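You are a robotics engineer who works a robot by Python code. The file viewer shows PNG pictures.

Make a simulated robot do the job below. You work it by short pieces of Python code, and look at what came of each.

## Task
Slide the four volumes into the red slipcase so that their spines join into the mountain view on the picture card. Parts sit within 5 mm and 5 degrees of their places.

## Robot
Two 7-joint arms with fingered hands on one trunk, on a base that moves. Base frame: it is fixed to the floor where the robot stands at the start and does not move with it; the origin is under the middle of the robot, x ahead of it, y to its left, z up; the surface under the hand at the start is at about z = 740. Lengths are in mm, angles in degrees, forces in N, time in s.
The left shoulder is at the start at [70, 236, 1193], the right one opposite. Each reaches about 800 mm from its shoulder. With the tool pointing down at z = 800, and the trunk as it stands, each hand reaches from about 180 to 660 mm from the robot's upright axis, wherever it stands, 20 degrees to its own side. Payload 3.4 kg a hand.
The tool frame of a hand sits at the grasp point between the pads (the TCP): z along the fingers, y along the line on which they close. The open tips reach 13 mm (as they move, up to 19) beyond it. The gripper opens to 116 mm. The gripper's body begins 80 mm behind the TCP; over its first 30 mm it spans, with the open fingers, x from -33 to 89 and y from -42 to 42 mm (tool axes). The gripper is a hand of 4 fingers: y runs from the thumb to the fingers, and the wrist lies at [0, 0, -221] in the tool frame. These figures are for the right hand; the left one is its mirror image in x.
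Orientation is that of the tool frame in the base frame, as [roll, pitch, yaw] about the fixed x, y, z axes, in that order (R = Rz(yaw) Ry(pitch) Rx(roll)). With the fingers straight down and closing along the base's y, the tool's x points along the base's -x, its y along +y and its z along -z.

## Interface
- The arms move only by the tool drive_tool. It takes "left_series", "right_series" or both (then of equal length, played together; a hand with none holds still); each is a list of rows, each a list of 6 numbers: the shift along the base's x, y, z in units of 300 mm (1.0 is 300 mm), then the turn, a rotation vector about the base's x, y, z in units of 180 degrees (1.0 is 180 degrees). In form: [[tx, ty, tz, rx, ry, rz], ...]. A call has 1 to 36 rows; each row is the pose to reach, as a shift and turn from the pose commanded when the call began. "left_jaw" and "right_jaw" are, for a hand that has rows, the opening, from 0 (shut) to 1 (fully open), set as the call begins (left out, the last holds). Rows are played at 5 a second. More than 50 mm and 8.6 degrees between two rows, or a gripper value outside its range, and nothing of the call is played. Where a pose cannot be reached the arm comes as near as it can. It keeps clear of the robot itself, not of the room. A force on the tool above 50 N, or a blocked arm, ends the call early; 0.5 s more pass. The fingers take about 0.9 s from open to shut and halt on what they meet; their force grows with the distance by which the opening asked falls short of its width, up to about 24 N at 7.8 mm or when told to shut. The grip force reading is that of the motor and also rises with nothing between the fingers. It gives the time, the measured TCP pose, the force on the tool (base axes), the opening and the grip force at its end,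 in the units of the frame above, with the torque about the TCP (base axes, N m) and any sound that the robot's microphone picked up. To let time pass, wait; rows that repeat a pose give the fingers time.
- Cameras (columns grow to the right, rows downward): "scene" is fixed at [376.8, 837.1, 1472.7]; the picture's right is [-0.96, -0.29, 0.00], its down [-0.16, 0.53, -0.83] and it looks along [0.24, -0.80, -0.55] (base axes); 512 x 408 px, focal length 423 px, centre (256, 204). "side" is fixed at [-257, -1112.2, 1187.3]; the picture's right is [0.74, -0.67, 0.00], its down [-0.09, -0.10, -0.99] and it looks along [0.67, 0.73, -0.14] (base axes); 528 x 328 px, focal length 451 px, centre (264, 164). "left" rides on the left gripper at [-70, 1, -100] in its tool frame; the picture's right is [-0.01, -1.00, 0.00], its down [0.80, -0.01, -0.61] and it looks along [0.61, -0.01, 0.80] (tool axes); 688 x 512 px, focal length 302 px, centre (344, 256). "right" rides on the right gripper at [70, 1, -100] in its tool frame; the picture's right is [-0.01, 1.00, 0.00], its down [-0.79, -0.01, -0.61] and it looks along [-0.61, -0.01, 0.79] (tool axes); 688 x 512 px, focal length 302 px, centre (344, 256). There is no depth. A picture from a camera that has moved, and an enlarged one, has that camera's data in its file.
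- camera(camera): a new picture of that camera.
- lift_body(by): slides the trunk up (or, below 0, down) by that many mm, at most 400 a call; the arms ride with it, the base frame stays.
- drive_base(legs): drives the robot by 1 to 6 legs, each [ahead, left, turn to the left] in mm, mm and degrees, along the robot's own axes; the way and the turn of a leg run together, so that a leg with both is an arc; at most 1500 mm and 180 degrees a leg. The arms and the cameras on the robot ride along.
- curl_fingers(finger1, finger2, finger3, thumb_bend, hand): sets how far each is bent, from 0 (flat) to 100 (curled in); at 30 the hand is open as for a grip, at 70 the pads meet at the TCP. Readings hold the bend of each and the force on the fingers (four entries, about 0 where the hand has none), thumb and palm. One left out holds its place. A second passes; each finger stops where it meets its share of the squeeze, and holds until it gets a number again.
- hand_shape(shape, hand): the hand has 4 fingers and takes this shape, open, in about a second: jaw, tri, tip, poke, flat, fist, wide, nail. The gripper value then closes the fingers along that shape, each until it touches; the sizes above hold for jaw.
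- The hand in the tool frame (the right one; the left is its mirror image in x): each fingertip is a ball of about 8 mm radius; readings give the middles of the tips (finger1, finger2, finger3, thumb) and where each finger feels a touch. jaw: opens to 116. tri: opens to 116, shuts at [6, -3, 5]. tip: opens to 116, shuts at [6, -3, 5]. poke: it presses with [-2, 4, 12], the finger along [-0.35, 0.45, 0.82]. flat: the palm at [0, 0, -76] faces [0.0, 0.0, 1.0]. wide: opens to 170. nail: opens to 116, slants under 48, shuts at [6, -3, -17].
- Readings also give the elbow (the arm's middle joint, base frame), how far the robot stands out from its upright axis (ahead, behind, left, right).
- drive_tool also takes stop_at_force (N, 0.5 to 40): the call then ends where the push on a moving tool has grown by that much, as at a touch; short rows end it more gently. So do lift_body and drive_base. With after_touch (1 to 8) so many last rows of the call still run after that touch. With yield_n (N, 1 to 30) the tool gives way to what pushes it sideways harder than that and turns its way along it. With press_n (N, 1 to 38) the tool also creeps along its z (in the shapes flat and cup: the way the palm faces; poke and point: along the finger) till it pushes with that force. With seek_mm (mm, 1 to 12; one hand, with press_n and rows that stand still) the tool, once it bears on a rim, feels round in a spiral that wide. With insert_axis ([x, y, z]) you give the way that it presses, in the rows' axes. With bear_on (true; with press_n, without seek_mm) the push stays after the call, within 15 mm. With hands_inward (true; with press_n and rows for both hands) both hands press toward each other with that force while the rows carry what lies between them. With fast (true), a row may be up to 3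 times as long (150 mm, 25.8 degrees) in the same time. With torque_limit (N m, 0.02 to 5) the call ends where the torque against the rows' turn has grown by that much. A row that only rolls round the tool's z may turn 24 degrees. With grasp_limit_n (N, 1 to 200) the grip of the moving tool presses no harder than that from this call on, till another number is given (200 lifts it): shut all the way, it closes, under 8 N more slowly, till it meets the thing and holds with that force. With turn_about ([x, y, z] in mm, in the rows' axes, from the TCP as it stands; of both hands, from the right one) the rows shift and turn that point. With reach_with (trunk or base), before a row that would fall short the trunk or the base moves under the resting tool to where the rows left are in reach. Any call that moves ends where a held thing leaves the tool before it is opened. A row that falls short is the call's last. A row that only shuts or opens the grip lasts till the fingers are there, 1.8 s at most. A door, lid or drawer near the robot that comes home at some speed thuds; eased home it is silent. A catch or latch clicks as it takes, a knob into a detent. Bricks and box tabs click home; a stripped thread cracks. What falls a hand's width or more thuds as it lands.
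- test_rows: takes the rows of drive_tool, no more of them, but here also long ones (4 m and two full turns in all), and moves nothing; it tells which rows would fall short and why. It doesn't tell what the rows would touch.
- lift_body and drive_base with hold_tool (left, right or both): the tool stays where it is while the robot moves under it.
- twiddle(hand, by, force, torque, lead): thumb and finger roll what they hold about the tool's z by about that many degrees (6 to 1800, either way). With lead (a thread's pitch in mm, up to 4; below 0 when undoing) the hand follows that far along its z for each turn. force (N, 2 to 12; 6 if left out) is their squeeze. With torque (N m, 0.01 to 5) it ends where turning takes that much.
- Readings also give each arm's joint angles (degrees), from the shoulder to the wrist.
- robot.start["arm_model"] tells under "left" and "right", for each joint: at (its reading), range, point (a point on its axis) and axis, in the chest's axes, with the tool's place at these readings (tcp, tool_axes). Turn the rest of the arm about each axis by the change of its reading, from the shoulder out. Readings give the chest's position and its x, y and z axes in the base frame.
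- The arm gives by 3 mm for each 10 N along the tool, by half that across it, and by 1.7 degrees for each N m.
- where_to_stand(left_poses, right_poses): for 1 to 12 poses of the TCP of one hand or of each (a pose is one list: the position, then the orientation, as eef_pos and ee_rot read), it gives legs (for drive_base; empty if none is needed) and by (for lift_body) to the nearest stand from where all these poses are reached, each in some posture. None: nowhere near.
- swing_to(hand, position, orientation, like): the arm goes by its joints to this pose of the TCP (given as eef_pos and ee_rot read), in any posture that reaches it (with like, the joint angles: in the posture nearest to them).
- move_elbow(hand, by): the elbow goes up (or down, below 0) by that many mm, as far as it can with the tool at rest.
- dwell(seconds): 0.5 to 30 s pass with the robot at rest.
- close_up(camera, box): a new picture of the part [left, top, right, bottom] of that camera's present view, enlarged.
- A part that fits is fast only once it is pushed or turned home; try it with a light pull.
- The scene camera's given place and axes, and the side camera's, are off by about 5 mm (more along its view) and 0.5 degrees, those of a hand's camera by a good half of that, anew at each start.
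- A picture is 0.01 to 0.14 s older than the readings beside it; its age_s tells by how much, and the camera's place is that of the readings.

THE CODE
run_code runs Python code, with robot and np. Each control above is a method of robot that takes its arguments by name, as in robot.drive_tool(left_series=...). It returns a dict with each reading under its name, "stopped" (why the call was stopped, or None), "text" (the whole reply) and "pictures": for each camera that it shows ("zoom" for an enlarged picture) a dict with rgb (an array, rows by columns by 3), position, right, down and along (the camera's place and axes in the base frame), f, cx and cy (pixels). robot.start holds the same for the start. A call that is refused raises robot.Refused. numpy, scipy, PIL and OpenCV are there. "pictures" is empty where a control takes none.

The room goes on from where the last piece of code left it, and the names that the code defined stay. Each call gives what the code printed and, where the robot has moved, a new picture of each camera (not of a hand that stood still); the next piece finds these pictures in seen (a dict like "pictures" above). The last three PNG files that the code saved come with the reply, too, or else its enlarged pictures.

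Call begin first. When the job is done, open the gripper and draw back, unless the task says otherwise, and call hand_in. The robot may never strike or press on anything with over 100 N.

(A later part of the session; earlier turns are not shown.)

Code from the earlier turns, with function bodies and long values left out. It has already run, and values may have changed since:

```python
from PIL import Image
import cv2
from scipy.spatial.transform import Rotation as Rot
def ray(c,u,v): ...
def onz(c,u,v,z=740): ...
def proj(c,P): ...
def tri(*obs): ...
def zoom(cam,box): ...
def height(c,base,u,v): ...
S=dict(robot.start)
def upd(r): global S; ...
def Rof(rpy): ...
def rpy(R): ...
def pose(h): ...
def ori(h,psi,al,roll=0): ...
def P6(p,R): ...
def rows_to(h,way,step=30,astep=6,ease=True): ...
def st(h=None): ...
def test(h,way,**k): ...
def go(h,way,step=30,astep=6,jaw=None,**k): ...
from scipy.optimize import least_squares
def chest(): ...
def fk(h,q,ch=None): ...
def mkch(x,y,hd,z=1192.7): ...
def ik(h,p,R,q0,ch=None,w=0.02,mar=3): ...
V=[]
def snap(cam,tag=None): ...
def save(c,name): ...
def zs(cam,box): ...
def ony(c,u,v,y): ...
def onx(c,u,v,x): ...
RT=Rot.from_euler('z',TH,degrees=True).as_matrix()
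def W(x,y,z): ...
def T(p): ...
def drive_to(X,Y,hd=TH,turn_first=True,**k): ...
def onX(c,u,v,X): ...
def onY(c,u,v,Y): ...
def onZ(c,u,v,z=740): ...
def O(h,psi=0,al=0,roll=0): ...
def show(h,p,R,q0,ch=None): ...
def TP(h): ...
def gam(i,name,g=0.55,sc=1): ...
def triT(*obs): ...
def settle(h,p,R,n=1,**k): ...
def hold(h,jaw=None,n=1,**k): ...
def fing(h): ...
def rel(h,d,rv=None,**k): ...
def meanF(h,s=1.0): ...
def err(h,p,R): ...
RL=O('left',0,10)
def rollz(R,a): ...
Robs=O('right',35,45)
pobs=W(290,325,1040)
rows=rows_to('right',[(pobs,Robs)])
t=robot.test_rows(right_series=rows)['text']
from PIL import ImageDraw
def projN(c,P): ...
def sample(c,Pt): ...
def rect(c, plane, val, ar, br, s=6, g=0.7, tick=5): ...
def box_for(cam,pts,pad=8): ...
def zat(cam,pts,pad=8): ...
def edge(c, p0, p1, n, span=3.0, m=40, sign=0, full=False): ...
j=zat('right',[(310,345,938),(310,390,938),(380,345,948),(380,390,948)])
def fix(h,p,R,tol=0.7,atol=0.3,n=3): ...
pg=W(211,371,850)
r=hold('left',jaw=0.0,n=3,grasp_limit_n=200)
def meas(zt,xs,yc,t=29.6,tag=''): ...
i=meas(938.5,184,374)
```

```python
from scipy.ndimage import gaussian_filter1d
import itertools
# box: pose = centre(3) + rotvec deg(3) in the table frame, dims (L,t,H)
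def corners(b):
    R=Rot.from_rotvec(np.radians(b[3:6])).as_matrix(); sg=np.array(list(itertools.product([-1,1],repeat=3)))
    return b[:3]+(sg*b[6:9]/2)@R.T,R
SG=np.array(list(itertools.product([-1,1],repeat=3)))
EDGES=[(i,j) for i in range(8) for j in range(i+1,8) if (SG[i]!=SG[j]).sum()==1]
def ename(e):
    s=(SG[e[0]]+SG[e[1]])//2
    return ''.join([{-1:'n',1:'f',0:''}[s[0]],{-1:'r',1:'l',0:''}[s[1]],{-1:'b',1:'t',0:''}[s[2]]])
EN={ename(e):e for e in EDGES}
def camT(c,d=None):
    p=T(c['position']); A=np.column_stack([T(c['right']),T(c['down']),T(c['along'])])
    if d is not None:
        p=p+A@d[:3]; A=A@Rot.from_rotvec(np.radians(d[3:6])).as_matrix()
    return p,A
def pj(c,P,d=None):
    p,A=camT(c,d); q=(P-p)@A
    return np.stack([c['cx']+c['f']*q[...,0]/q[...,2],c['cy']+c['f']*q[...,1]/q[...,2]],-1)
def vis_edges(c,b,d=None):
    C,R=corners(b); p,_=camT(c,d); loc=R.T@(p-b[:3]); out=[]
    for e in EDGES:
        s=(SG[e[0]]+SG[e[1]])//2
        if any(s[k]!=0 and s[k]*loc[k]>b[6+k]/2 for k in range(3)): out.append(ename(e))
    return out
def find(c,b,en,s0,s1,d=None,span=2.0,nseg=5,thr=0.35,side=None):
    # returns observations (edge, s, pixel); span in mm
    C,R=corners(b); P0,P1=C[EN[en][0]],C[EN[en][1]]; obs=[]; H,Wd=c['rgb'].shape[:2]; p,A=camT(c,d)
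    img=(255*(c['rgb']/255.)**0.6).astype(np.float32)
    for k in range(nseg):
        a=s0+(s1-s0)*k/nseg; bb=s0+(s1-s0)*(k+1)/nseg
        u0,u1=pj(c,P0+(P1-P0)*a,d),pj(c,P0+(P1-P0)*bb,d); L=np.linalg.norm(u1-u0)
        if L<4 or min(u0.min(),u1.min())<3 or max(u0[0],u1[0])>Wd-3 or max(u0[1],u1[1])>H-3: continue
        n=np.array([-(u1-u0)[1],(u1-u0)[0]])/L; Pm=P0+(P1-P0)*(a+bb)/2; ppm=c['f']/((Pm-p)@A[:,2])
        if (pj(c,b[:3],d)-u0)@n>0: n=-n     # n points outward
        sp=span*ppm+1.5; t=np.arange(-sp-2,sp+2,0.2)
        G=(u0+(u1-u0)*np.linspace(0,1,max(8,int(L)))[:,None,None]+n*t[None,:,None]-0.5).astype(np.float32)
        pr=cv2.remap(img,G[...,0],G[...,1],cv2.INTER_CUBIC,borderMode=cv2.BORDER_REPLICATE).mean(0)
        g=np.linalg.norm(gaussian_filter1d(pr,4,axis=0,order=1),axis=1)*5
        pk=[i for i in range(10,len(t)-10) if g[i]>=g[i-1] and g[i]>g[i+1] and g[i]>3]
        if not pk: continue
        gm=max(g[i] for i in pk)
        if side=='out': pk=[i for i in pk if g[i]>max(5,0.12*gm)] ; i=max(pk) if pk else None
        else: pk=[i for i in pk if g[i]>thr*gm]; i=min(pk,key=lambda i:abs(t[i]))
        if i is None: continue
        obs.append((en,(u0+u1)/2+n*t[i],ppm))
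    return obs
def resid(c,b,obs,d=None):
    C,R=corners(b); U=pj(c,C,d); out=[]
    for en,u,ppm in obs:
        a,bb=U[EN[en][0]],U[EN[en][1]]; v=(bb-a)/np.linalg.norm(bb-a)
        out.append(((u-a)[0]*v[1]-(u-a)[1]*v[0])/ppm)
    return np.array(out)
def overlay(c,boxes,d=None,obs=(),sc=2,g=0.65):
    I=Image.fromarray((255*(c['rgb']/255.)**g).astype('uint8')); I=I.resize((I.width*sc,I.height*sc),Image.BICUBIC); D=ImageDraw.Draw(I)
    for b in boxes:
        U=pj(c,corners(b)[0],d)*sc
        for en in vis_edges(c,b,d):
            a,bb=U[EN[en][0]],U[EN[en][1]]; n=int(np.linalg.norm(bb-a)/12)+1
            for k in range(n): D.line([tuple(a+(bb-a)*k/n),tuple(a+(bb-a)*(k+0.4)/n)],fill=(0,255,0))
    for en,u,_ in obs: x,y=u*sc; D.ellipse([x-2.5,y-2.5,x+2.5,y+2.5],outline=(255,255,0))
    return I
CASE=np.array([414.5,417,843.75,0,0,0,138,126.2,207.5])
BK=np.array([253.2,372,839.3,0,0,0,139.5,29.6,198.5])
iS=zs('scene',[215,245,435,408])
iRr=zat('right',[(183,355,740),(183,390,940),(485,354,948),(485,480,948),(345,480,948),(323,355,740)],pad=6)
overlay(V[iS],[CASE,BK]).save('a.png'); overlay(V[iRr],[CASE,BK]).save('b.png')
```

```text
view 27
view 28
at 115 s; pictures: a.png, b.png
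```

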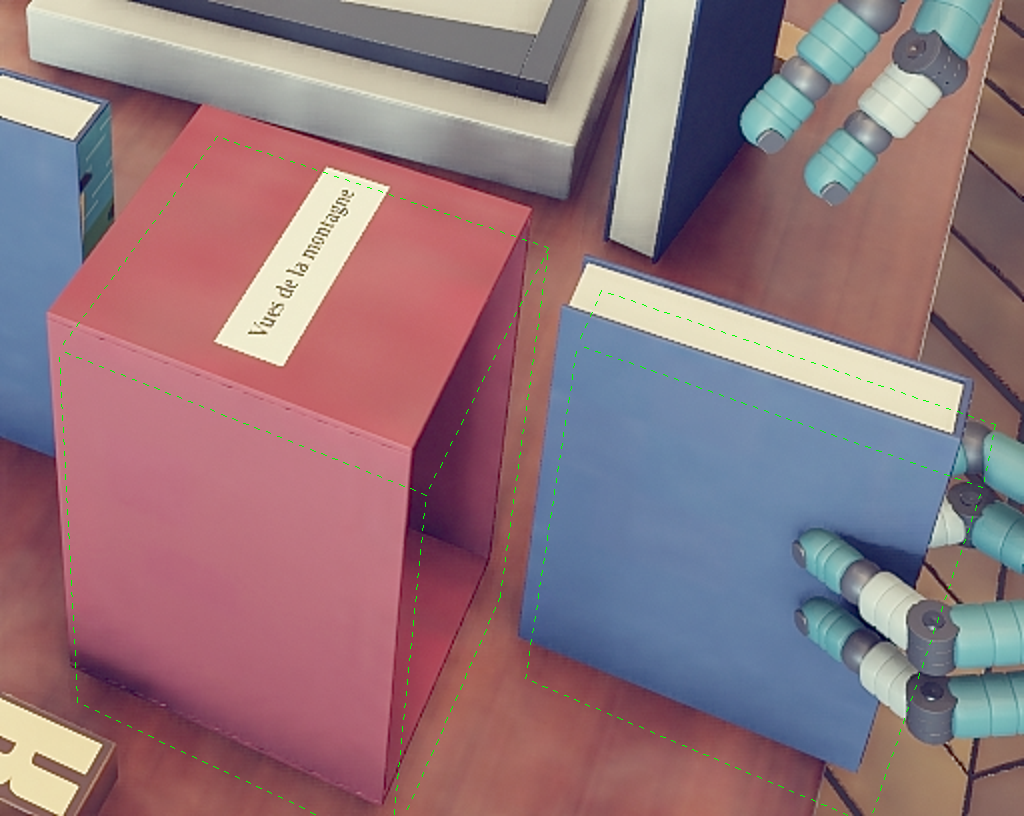

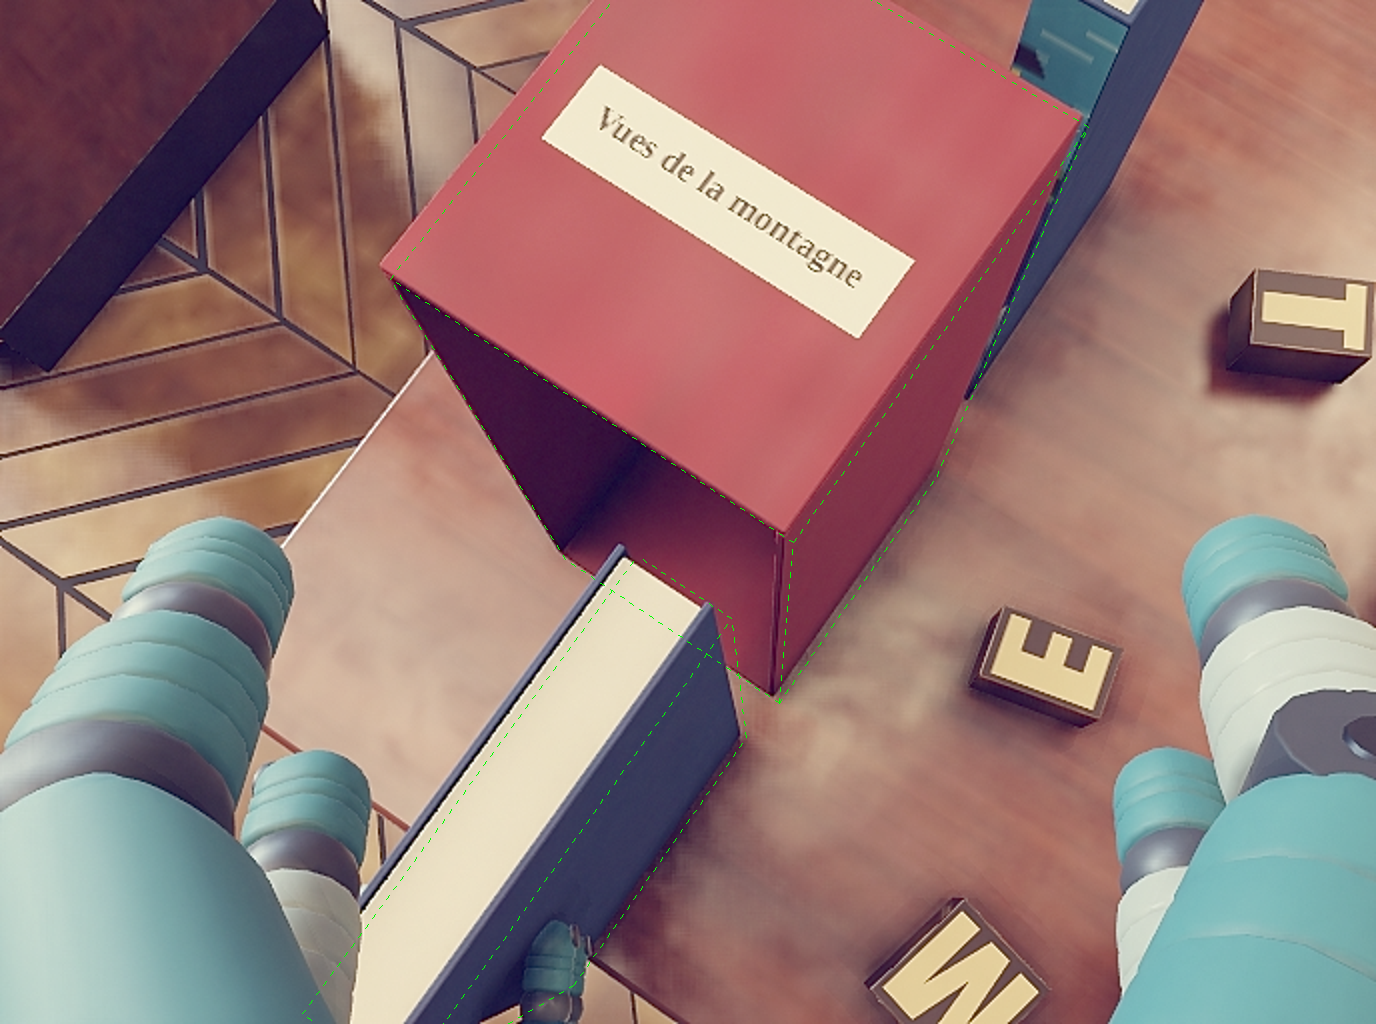

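```python
def cidx(s): return [i for i in range(8) if tuple(SG[i])==tuple({'n':-1,'f':1,'r':-1,'l':1,'b':-1,'t':1}[ch] for ch in s)][0]
clicks={27:[('flt',24,157),('nlt',206,225),('nrt',266,104),('frt',102,52),('nlb',191.5,402.5),('flb',35,332.5),('nrb',244.5,281.5)],
 28:[('nlt',190.5,132.5),('nrt',392,267),('frt',540,60),('nrb',387.5,348),('nlb',279.5,275.5)],
 3:[('flt',197,74),('frt',569,157),('nrt',397,504),('nlt',110,456),('flb',157,30)],
 14:[('nrb',168,63),('nlb',384,62),('nrt',201,203),('nlt',520,202),('frt',183,471),('flt',440,470)],
 16:[('nrb',68,215),('nlb',610,212)],17:[('nrt',91,331)],18:[('nlt',521,328)],
 6:[('flt',291,180),('frt',419,181),('nrt',401,285),('nlt',301,285)],0:[('nlt',187,54),('nrt',350,89)]}
grp={27:None,28:0,3:1,14:2,16:3,17:3,18:3,6:4,0:5,15:3}
cams=['scene','left','right']
def unpack(x):
    D={c:x[6*i:6*i+6] for i,c in enumerate(cams)}; cs=np.array([x[18],x[19],740+x[23]/2,0,0,x[20],x[21],x[22],x[23]]); N=x[24:].reshape(-1,6); return D,cs,N
def dd(i,D,N): return D[V[i]['cam']]+(N[grp[i]] if grp[i] is not None else 0)
def prior(x):
    D,cs,N=unpack(x)
    return np.r_[D['scene']/np.r_[5,5,10,.5,.5,.5],D['left']/np.r_[3,3,3,.3,.3,.3],D['right']/np.r_[3,3,3,.3,.3,.3],(N/np.r_[.6,.6,.6,.12,.12,.12]).ravel()]
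def f1(x):
    D,cs,N=unpack(x); C,_=corners(cs); r=[]
    for i,L in clicks.items():
        for s,u,v in L:
            P=C[cidx(s)]; p,A=camT(V[i]); ppm=V[i]['f']/((P-p)@A[:,2]); r+=list((pj(V[i],P,dd(i,D,N))-[u,v])/ppm/0.5)
    return np.r_[r,prior(x)]
x0=np.r_[np.zeros(18),414.5,417,0,138,126.2,207.5,np.zeros(36)]
s=least_squares(f1,x0); x=s.x; D,cs,N=unpack(x); np.set_printoptions(precision=2); print(D,cs,np.abs(s.fun).max())
use={27:['lt','nt','rt','ft','lb','nl','fl','nb'],28:['lt','nt','rt','ft','rb','nl','nb','fr'],3:['lt','nt','rt','ft','lb'],14:['nt','lt','ft','rt','nb','nl','rb'],16:['nb','nr','nl'],6:['nt','lt','rt','ft','fb']}
for it in range(2):
    OB={i:sum([find(V[i],cs,e,0.08,0.92,dd(i,D,N),span=1.2,thr=0.6) for e in es],[]) for i,es in use.items()}
    def f2(x):
        D,cs,N=unpack(x); return np.r_[np.concatenate([resid(V[i],cs,OB[i],dd(i,D,N))/0.3 for i in OB]),prior(x),f1(x)[:-54]*0.5]
    s=least_squares(f2,x,loss='soft_l1'); x=s.x; D,cs,N=unpack(x); print(D,cs)
for i in OB: print(i,np.round(np.sqrt(np.mean(resid(V[i],cs,OB[i],dd(i,D,N))**2)),2),len(OB[i]))
print(N)
overlay(V[27],[cs,BK],dd(27,D,N),OB[27]).save('a.png'); overlay(V[28],[cs,BK],dd(28,D,N),OB[28]).save('b.png')
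```

```text
{'scene': array([ 0.3 , 10.79, -8.21, -0.04,  0.29,  0.54]), 'left': array([-0.63, -1.92,  1.03,  0.32,  0.02, -0.03]), 'right': array([ 2.34,  0.2 , -0.4 , -0.15,  0.09, -0.03])} [416.44 417.33 843.75   0.     0.    -0.19 138.34 126.51 207.5 ] 2.9710670133184673
{'scene': array([ 0.75, 13.24, -8.72,  0.14,  0.29,  0.71]), 'left': array([-0.71, -2.76,  0.83,  0.2 , -0.02,  0.04]), 'right': array([ 2.59,  0.2 ,  0.32, -0.11,  0.07,  0.03])} [416.6  417.41 843.84   0.     0.    -0.32 138.79 126.53 207.69]
{'scene': array([ 0.75, 13.39, -8.43,  0.14,  0.29,  0.69]), 'left': array([-1.06, -3.3 ,  0.94,  0.12,  0.01,  0.12]), 'right': array([ 2.61,  0.12,  0.46, -0.11,  0.08,  0.01])} [416.55 417.48 843.81   0.     0.    -0.28 138.75 126.49 207.62]
27 0.17 40
28 0.29 32
3 0.1 25
14 0.18 35
16 0.04 9
6 0.39 25
[[ 0.09 -0.01  0.21 -0.02 -0.02 -0.02]
 [ 0.04 -0.12  0.06  0.05  0.04 -0.  ]
 [-0.02  0.03 -0.11 -0.03  0.04  0.04]
 [ 0.01 -0.02 -0.07  0.03 -0.01 -0.01]
 [-0.08 -0.05 -0.14 -0.   -0.04  0.02]
 [ 0.    0.08  0.11 -0.03  0.01 -0.  ]]
at 115 s; pictures: a.png, b.png
```

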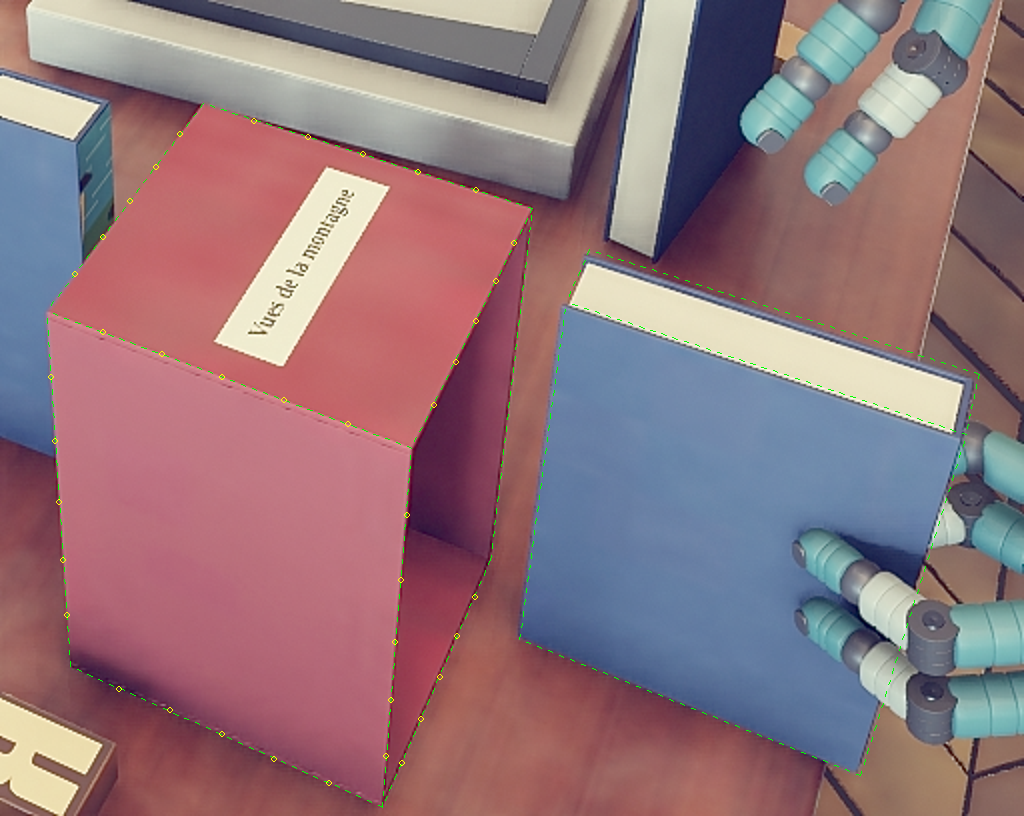

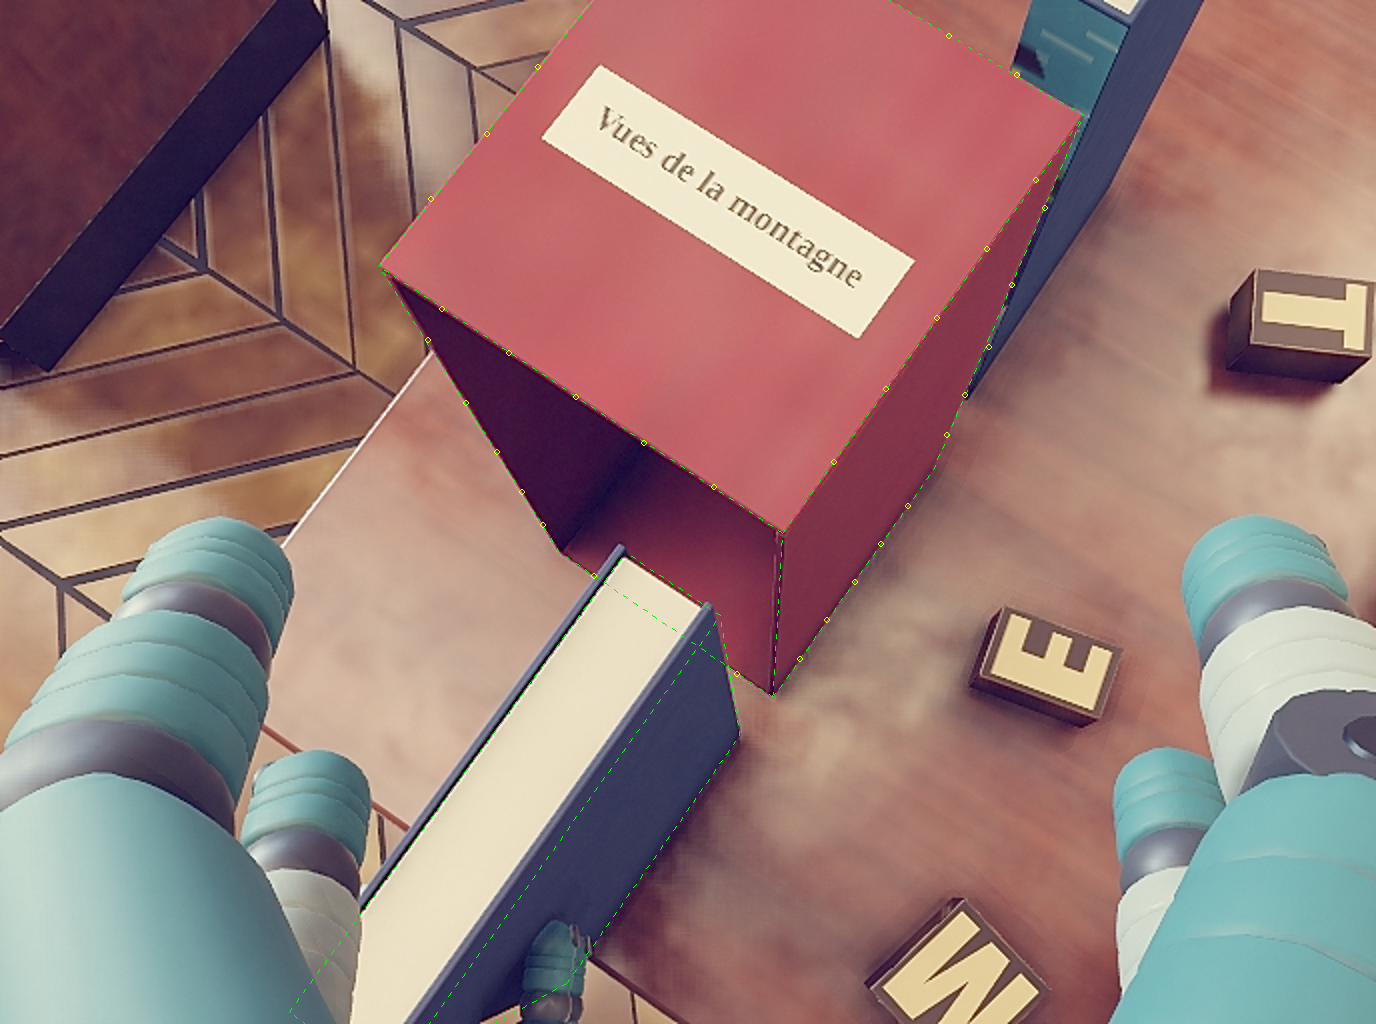

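```python
CASE=cs.copy(); DC={k:v.copy() for k,v in D.items()}; DS=DC['scene']; DR=dd(28,D,N)
SIL={'scene':[('rt',.05,.95,'out'),('lb',.05,.95,None),('fl',.05,.95,None),('nl',.03,.2,None),('nl',.75,.97,None),('nt',.1,.9,'out'),('lt',.05,.95,None)],
     'right':[('lt',.3,.95,'out'),('rt',.1,.95,None),('rb',.35,.95,None),('fr',.05,.95,None),('nt',.1,.4,'out')]}
def fitbox(b0,views,free=(0,1,2,3,4,5),spans=(2.5,1.2,0.8),pw=None):
    b=b0.copy(); free=list(free)
    for sp in spans:
        OB=[sum([find(c,b,e,s0,s1,d,span=sp,side=sd,thr=0.45) for e,s0,s1,sd in es],[]) for c,d,es in views]
        def f(z):
            bb=b.copy(); bb[free]=z
            return np.r_[np.concatenate([resid(c,bb,o,d)/0.25 for (c,d,es),o in zip(views,OB)]),(z-b0[free])/(np.array([5,5,5,2,2,2,2,2,2.])[free] if pw is None else np.array(pw)[free])]
        s=least_squares(f,b[free],loss='soft_l1'); b[free]=s.x
    rms=[round(float(np.sqrt(np.mean(resid(c,b,o,d)**2))),2) for (c,d,es),o in zip(views,OB)]
    return b,OB,rms
b0=np.array([254.5,373.7,839.5,-1,0,0,139,29.6,198.5])
b,OB,rms=fitbox(b0,[(V[27],DS,SIL['scene']),(V[28],DR,SIL['right']),(V[26],DR,SIL['right'])],free=range(9)); print(b,rms)
overlay(V[27],[b],DS,OB[0]).save('a.png'); overlay(V[26],[b],DR,OB[2]).save('b.png')
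```

```text
[254.31 373.18 839.54  -0.89  -0.32  -0.13 139.08  28.87 199.37] [0.42, 0.32, 0.33]
at 115 s; pictures: a.png, b.png
```

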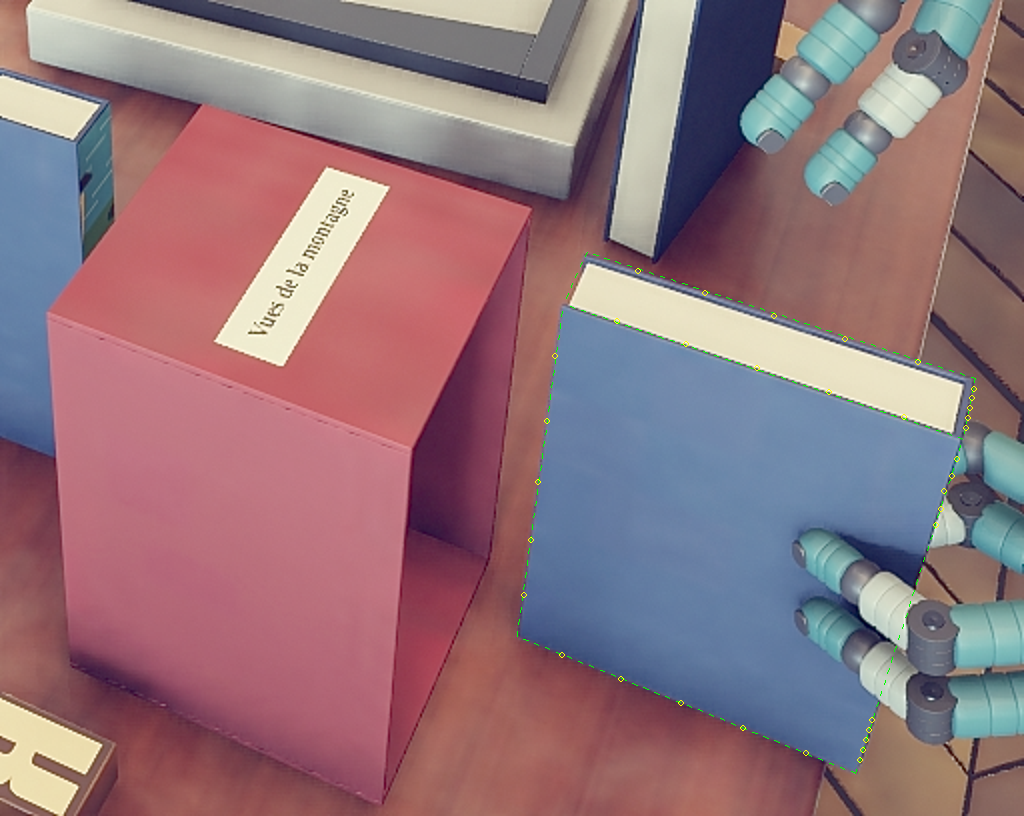

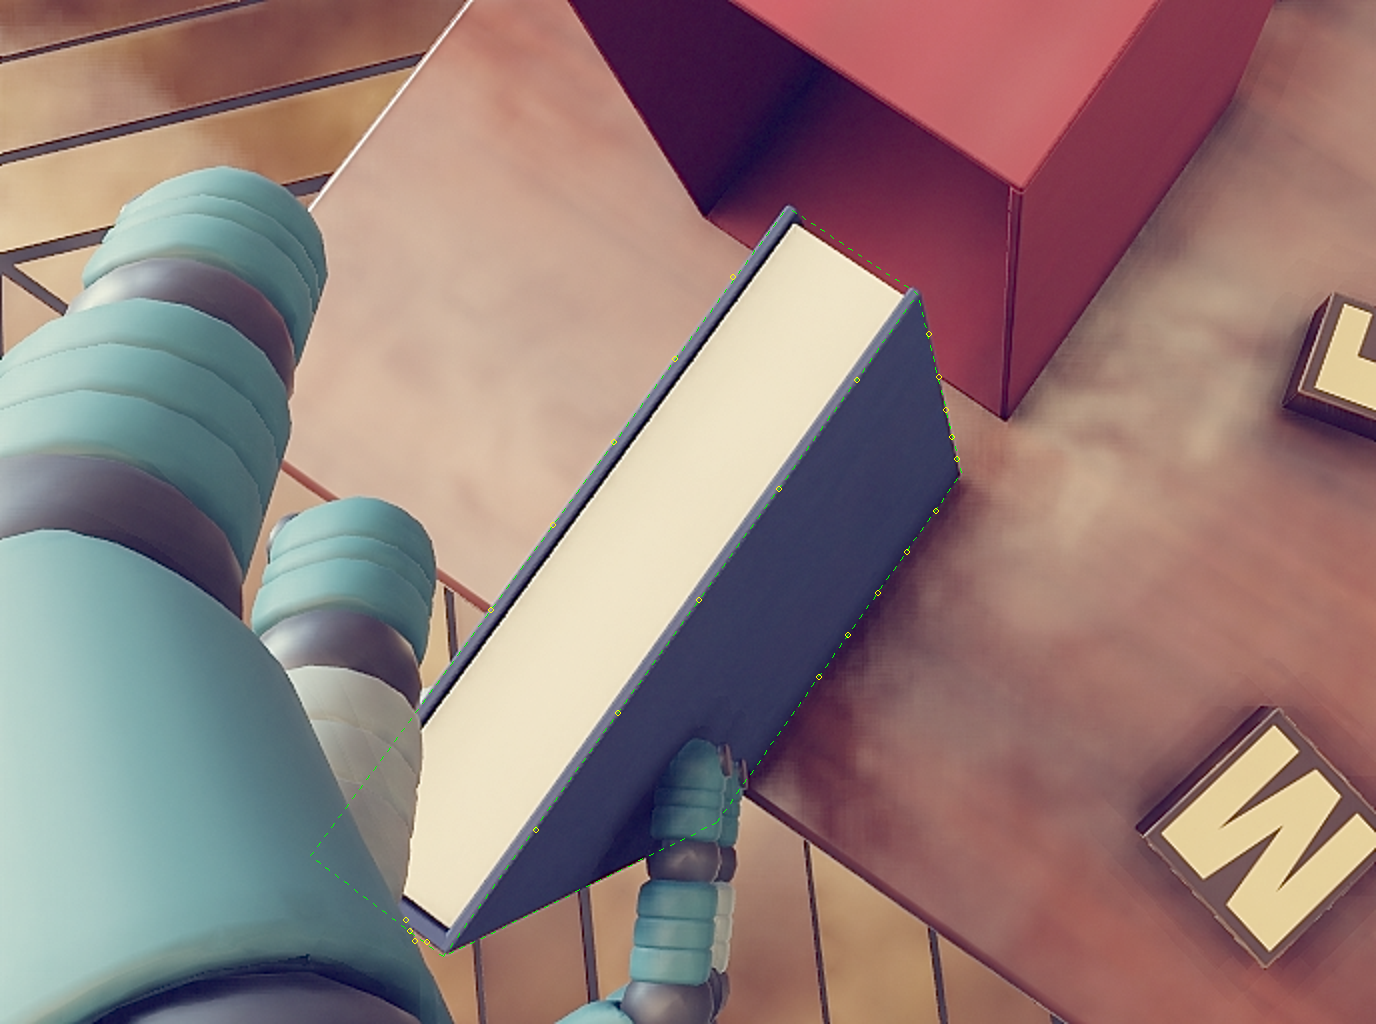

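```python
DIM=np.array([139.3,29.3,199.4])
SIL={'scene':[('rt',.05,.95,'out'),('lb',.05,.95,None),('fl',.05,.95,None),('nl',.03,.2,None),('nl',.8,.97,None),('nt',.1,.9,'out')],
     'right':[('lt',.3,.95,'out'),('rb',.35,.95,None),('fr',.05,.95,None),('nr',.75,.97,None)]}
def RM(v): return Rot.from_rotvec(np.radians(v)).as_matrix()
def RV(R): return np.degrees(Rot.from_matrix(R).as_rotvec())
def inC(b):
    R=RM(CASE[3:6]); o=CASE[:3]+R@np.array([-CASE[6]/2,0,0]); o[2]=740
    return np.r_[R.T@(b[:3]-o),RV(R.T@RM(b[3:6]))]
def fromC(v):
    R=RM(CASE[3:6]); o=CASE[:3]+R@np.array([-CASE[6]/2,0,0]); o[2]=740
    return np.r_[o+R@np.array(v[:3],float),RV(R@RM(v[3:6])),DIM]
def handT(h='left'): p,R=pose(h); return T(p),RT.T@R
def attach(b,h='left'):
    global INH; p,R=handT(h); INH=(R.T@(b[:3]-p),R.T@RM(b[3:6]))
def predicted(h='left'):
    p,R=handT(h); return np.r_[p+R@INH[0],RV(R@INH[1]),DIM]
def hand_for(b,h='left'):
    R=RM(b[3:6])@INH[1].T; return RT@(b[:3]-R@INH[0]),RT@R
def report(b):
    v=inC(b); C,_=corners(np.r_[v,[139.6,29.6,200]])
    print('book in case frame',v,'| fore corners rt',C[cidx('frt')],'rb',C[cidx('frb')],'| spine rb',C[cidx('nrb')])
def look(b0=None,sil=None,show=True,spans=(2.5,1.2,0.8)):
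    global LASTV
    b0=predicted() if b0 is None else b0; sil=sil or SIL; C,_=corners(b0)
    i=zoom('scene',box_for('scene',C,6)); j=zoom('right',box_for('right',np.r_[C,[[350,b0[1]-30,948],[350,b0[1]+30,948]]],8))
    b,OB,rms=fitbox(b0,[(i,DS,sil['scene']),(j,DR,sil['right'])],spans=spans); LASTV=(i,j)
    print('rms',rms,'vs predicted',(b-b0)[:6]); report(b)
    if show:
        overlay(i,[b,CASE],DS,OB[0],sc=2).save('a.png'); overlay(j,[b,CASE],DR,OB[1],sc=2).save('b.png')
    return b
b,OB,rms=fitbox(np.r_[b[:6],DIM],[(V[27],DS,SIL['scene']),(V[26],DR,SIL['right'])]); print(rms); report(b); attach(b)
tg=fromC([-92,-43.5,103.8,0,-0.3,0]); p,R=hand_for(tg)
rel('left',[0,0,3],step=1.5); go('left',[(p,R)],step=2,astep=0.5); print(meanF('left'),err('left',p,R))
b=look(); attach(b)
```

```text
[0.34, 0.27]
book in case frame [-92.59 -44.97  98.87  -1.03  -0.34   0.2 ] | fore corners rt [-23.35 -57.72 199.54] rb [-22.14 -61.33  -0.43] | spine rb [-161.74  -61.82   -1.26]
([0.11, -0.03, -5.56], [0.02, 0.22, 0.02]) ([0.2, 0.0, 1.7], [0.04, -0.04, 0.2])
rms [0.3, 0.24] vs predicted [-0.19 -1.03 -1.54  0.08  1.2  -0.38]
book in case frame [-92.03 -44.33 103.97   0.12   0.86  -0.18] | fore corners rt [-20.79 -59.55 202.88] rb [-23.78 -59.14   2.9 ] | spine rb [-163.37  -58.71    5.  ]
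at 118 s; pictures: scene, left, side, a.png, b.png
```

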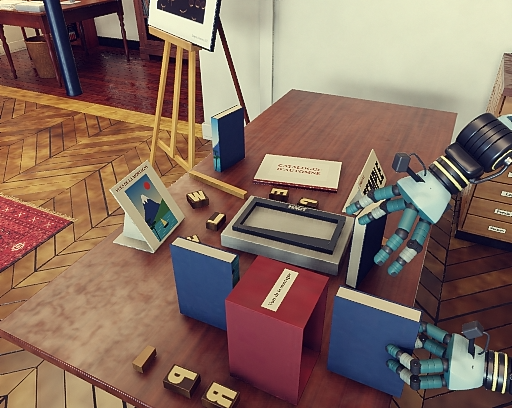

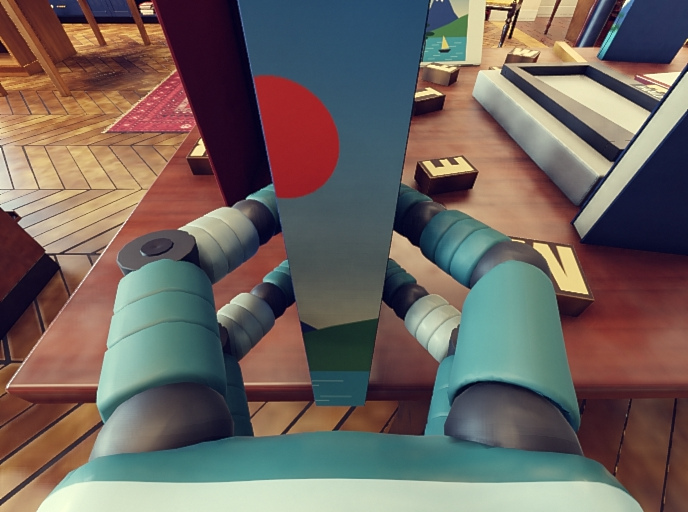

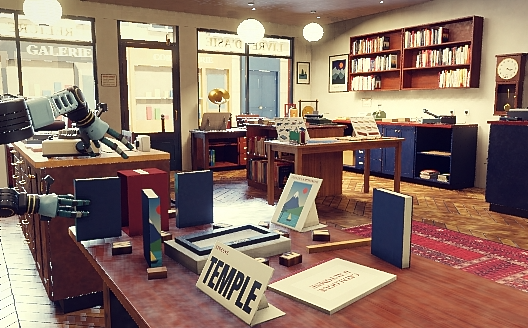

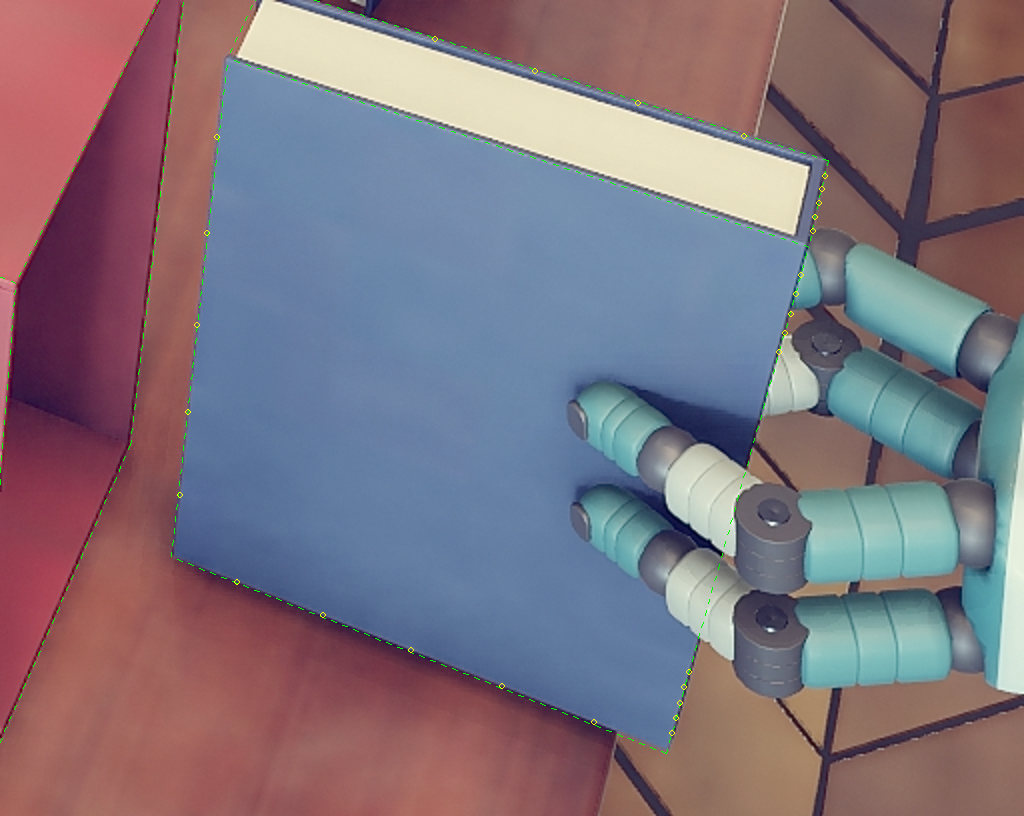

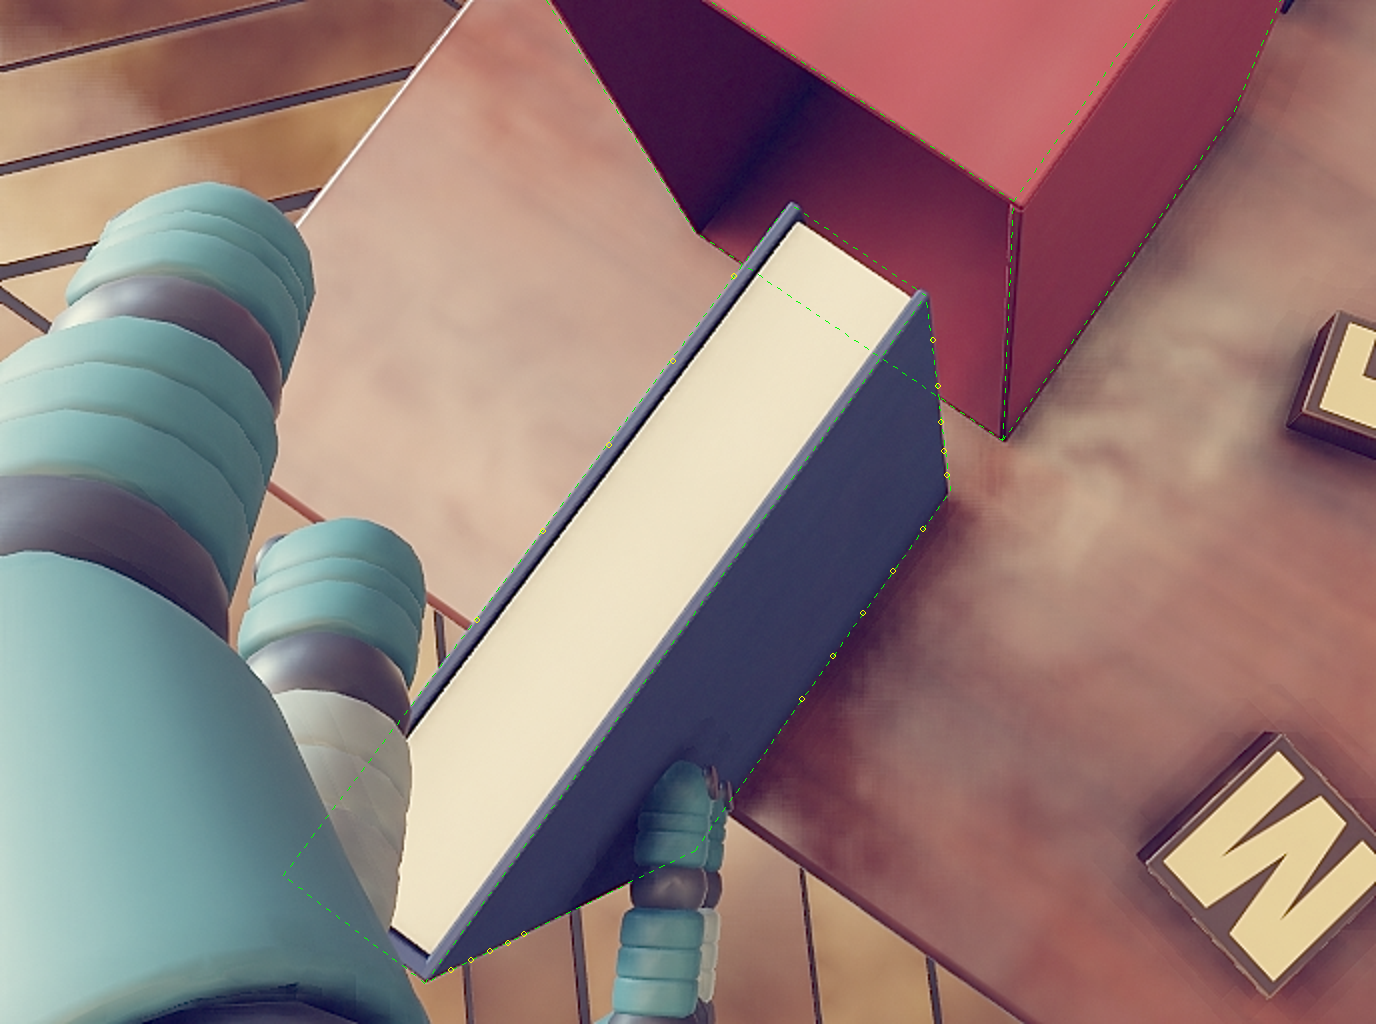

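```python
CE=[('nt',.05,.95),('rt',.03,.9),('rb',.05,.95),('nl',.1,.95),('lt',.03,.9),('fr',.1,.6),('ft',.1,.9)]
def camfit(c,d0,edges=CE,pr=(1,1,1,.15,.15,.15)):
    d=d0.copy()
    for sp in (1.8,1.0):
        ob=sum([find(c,CASE,e,a,b_,d,span=sp,thr=0.6) for e,a,b_ in edges],[])
        s=least_squares(lambda z:np.r_[resid(c,CASE,ob,z)/0.3,(z-d0)/np.array(pr)],d,loss='soft_l1'); d=s.x
    return d,ob
def look(b0=None,sil=None,show=True,spans=(2.5,1.2,0.8),ce=CE):
    global LASTV,DRn
    b0=predicted() if b0 is None else b0; sil=sil or SIL; C,_=corners(b0); CC,_=corners(CASE)
    i=zoom('scene',box_for('scene',C,12)); j=zoom('right',box_for('right',np.r_[C,[[350,b0[1]-30,948],[350,b0[1]+30,948]]],8))
    k=zoom('right',box_for('right',CC,14)); DRn,ob=camfit(k,DR,ce)
    b,OB,rms=fitbox(b0,[(i,DS,sil['scene']),(j,DRn,sil['right'])],spans=spans); LASTV=(i,j,k)
    print('cam',DRn-DR,'case rms',round(float(np.sqrt(np.mean(resid(k,CASE,ob,DRn)**2))),2),'rms',rms,'vs predicted',(b-b0)[:6]); report(b)
    if show:
        A=overlay(i,[b,CASE],DS,OB[0],sc=2); B=overlay(j,[b,CASE],DRn,OB[1],sc=2); A.save('a.png'); B.save('b.png')
    return b
def servo(v,step=3,**k):
    p,R=hand_for(fromC(v)); r=go('left',[(p,R)],step=step,astep=0.7,**k); return r
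b=look(b,show=False); attach(b)
servo([-75,-43.8,103.0,0,-0.3,0]); print(meanF('left'))
b=look(); attach(b)
```

```text
cam [-1.27 -0.71 -0.55  0.    0.08 -0.08] case rms 0.31 rms [0.36, 0.24] vs predicted [ 0.03  0.92  0.9  -0.07  0.01  0.07]
book in case frame [-92.   -43.4  104.87   0.05   0.87  -0.11] | fore corners rt [-20.72 -58.42 203.78] rb [-23.76 -58.24   3.8 ] | spine rb [-163.34  -57.99    5.92]
([0.07, -0.11, -5.71], [-0.02, 0.24, 0.01])
cam [-1.21 -0.72 -0.56  0.01  0.07 -0.09] case rms 0.31 rms [0.33, 0.21] vs predicted [-0.22  0.52 -0.38  0.09  0.23  0.04]
book in case frame [-75.06 -43.57 103.16   0.03  -0.2   -0.06] | fore corners rt [ -5.63 -58.5  203.39] rb [ -4.93 -58.39   3.39] | spine rb [-144.53  -58.24    2.91]
at 121 s; pictures: scene, left, side, a.png, b.png
```

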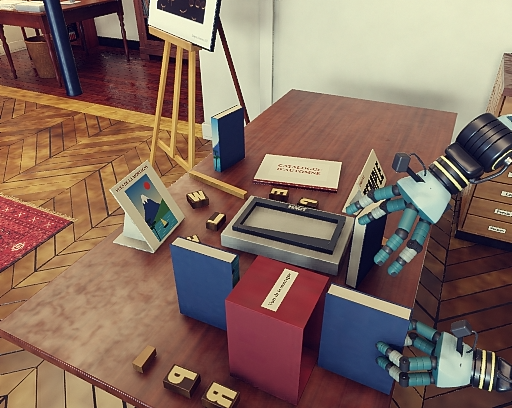

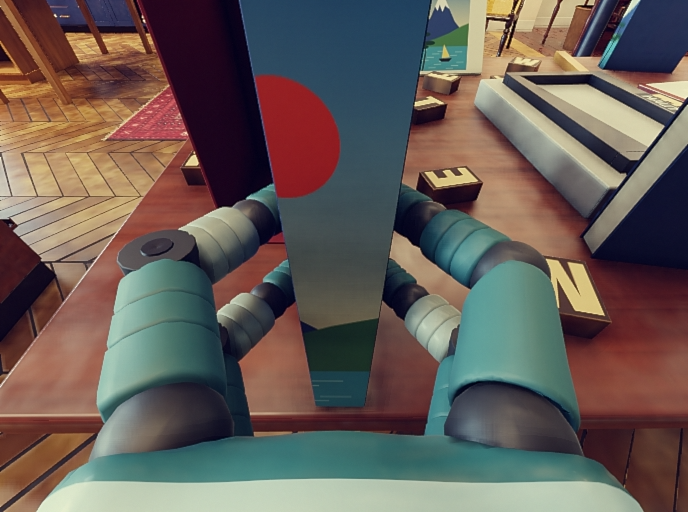

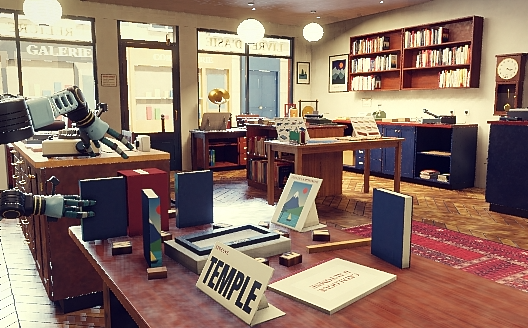

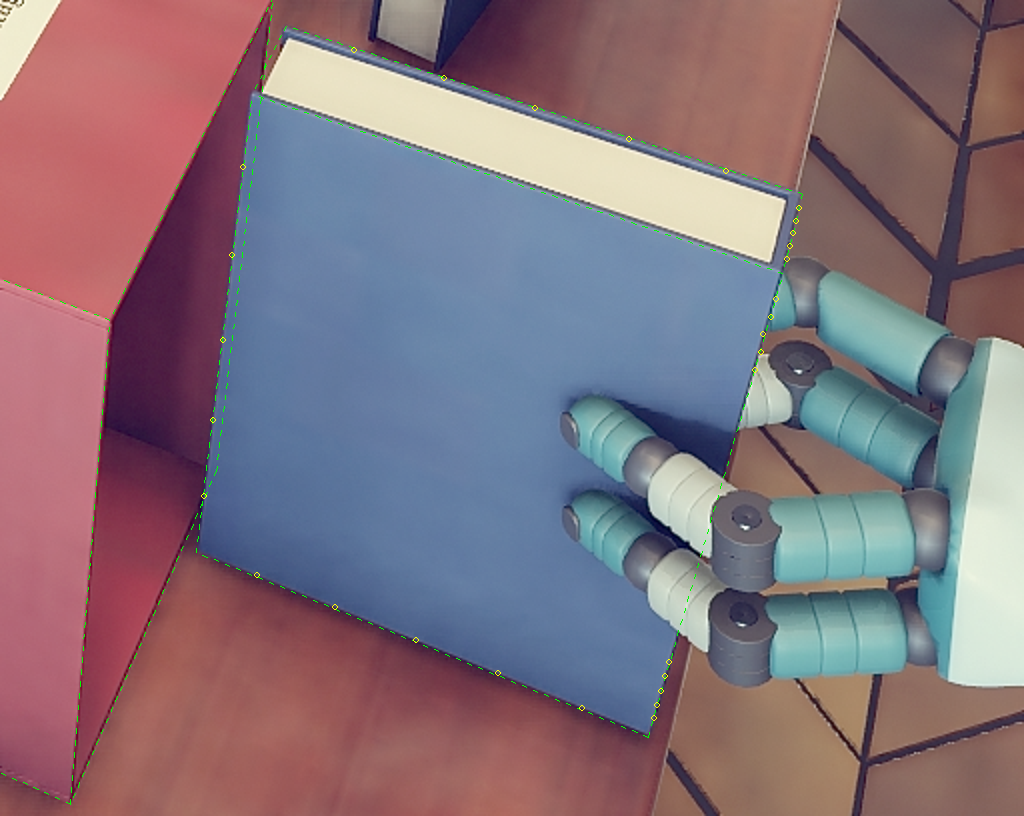

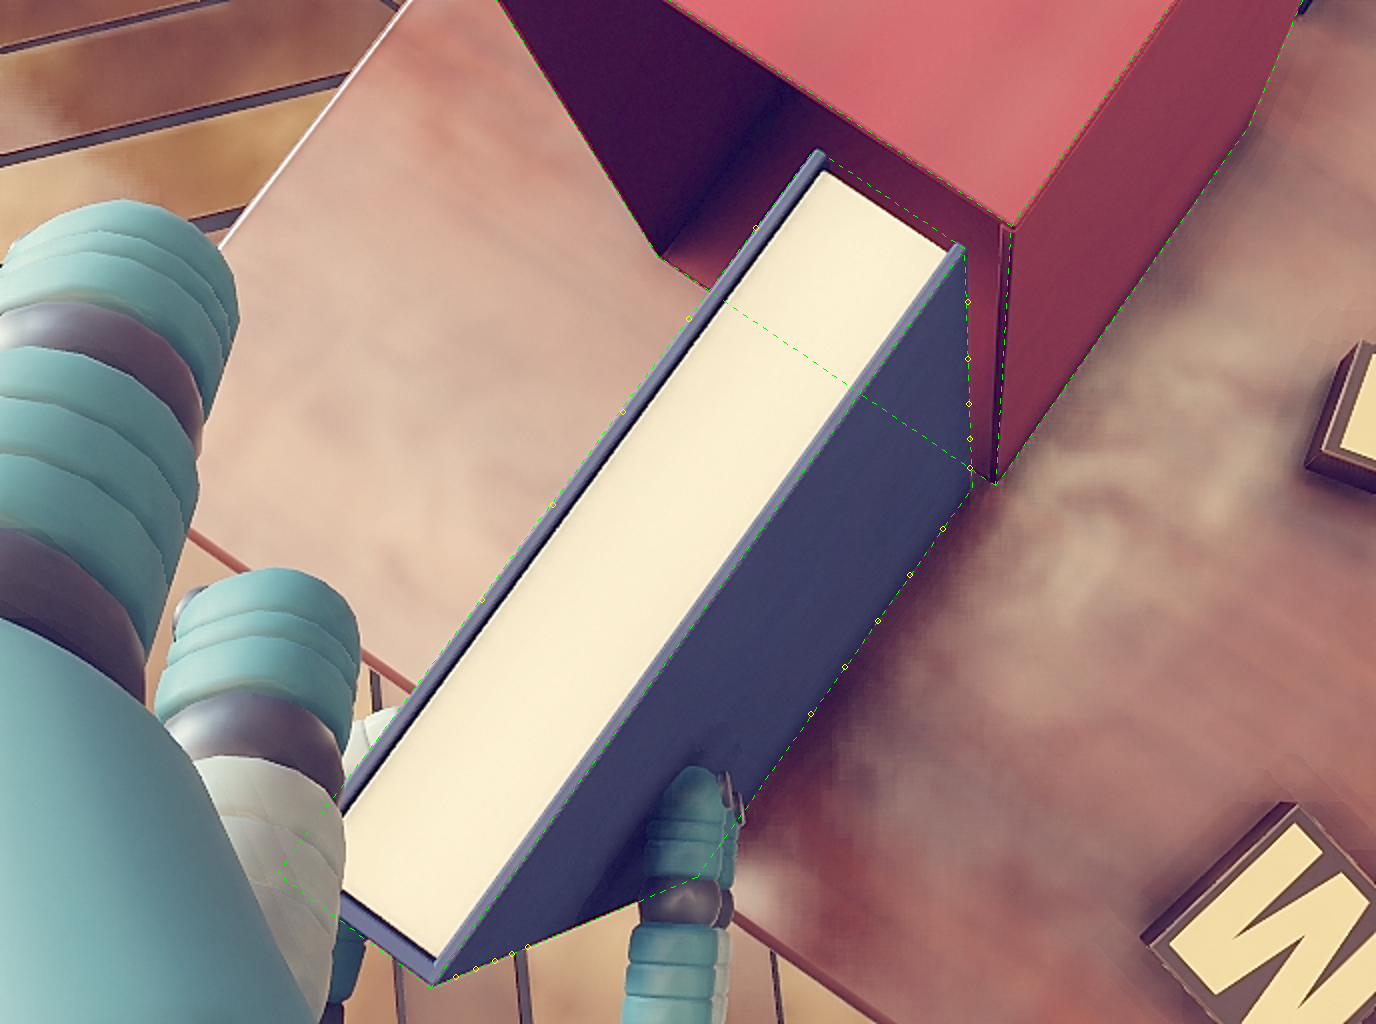

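```python
r=servo([-53,-43.8,103.4,0,-0.3,0],step=2,stop_at_force=2.5); print(meanF('left'))
SIN={'scene':[('rt',.03,.6,'out'),('lb',.03,.6,None),('nl',.03,.2,None),('nl',.8,.97,None),('nt',.1,.9,'out')],
     'right':[('lt',.3,.7,'out'),('rb',.4,.8,None),('nr',.75,.97,None)]}
b=look(sil=SIN); 
```

```text
([0.07, 0.14, -5.68], [-0.0, 0.25, -0.02])
cam [-1.18 -0.74 -0.61  0.    0.06 -0.07] case rms 0.31 rms [0.32, 0.25] vs predicted [ 0.61 -0.91  1.97  0.21  0.1   0.47]
book in case frame [-53.84 -43.24 103.72   0.24  -0.09   0.41] | fore corners rt [ 15.9  -57.96 203.78] rb [ 16.23 -57.12   3.78] | spine rb [-123.37  -58.11    3.55]
at 126 s; pictures: scene, left, side, a.png, b.png
```

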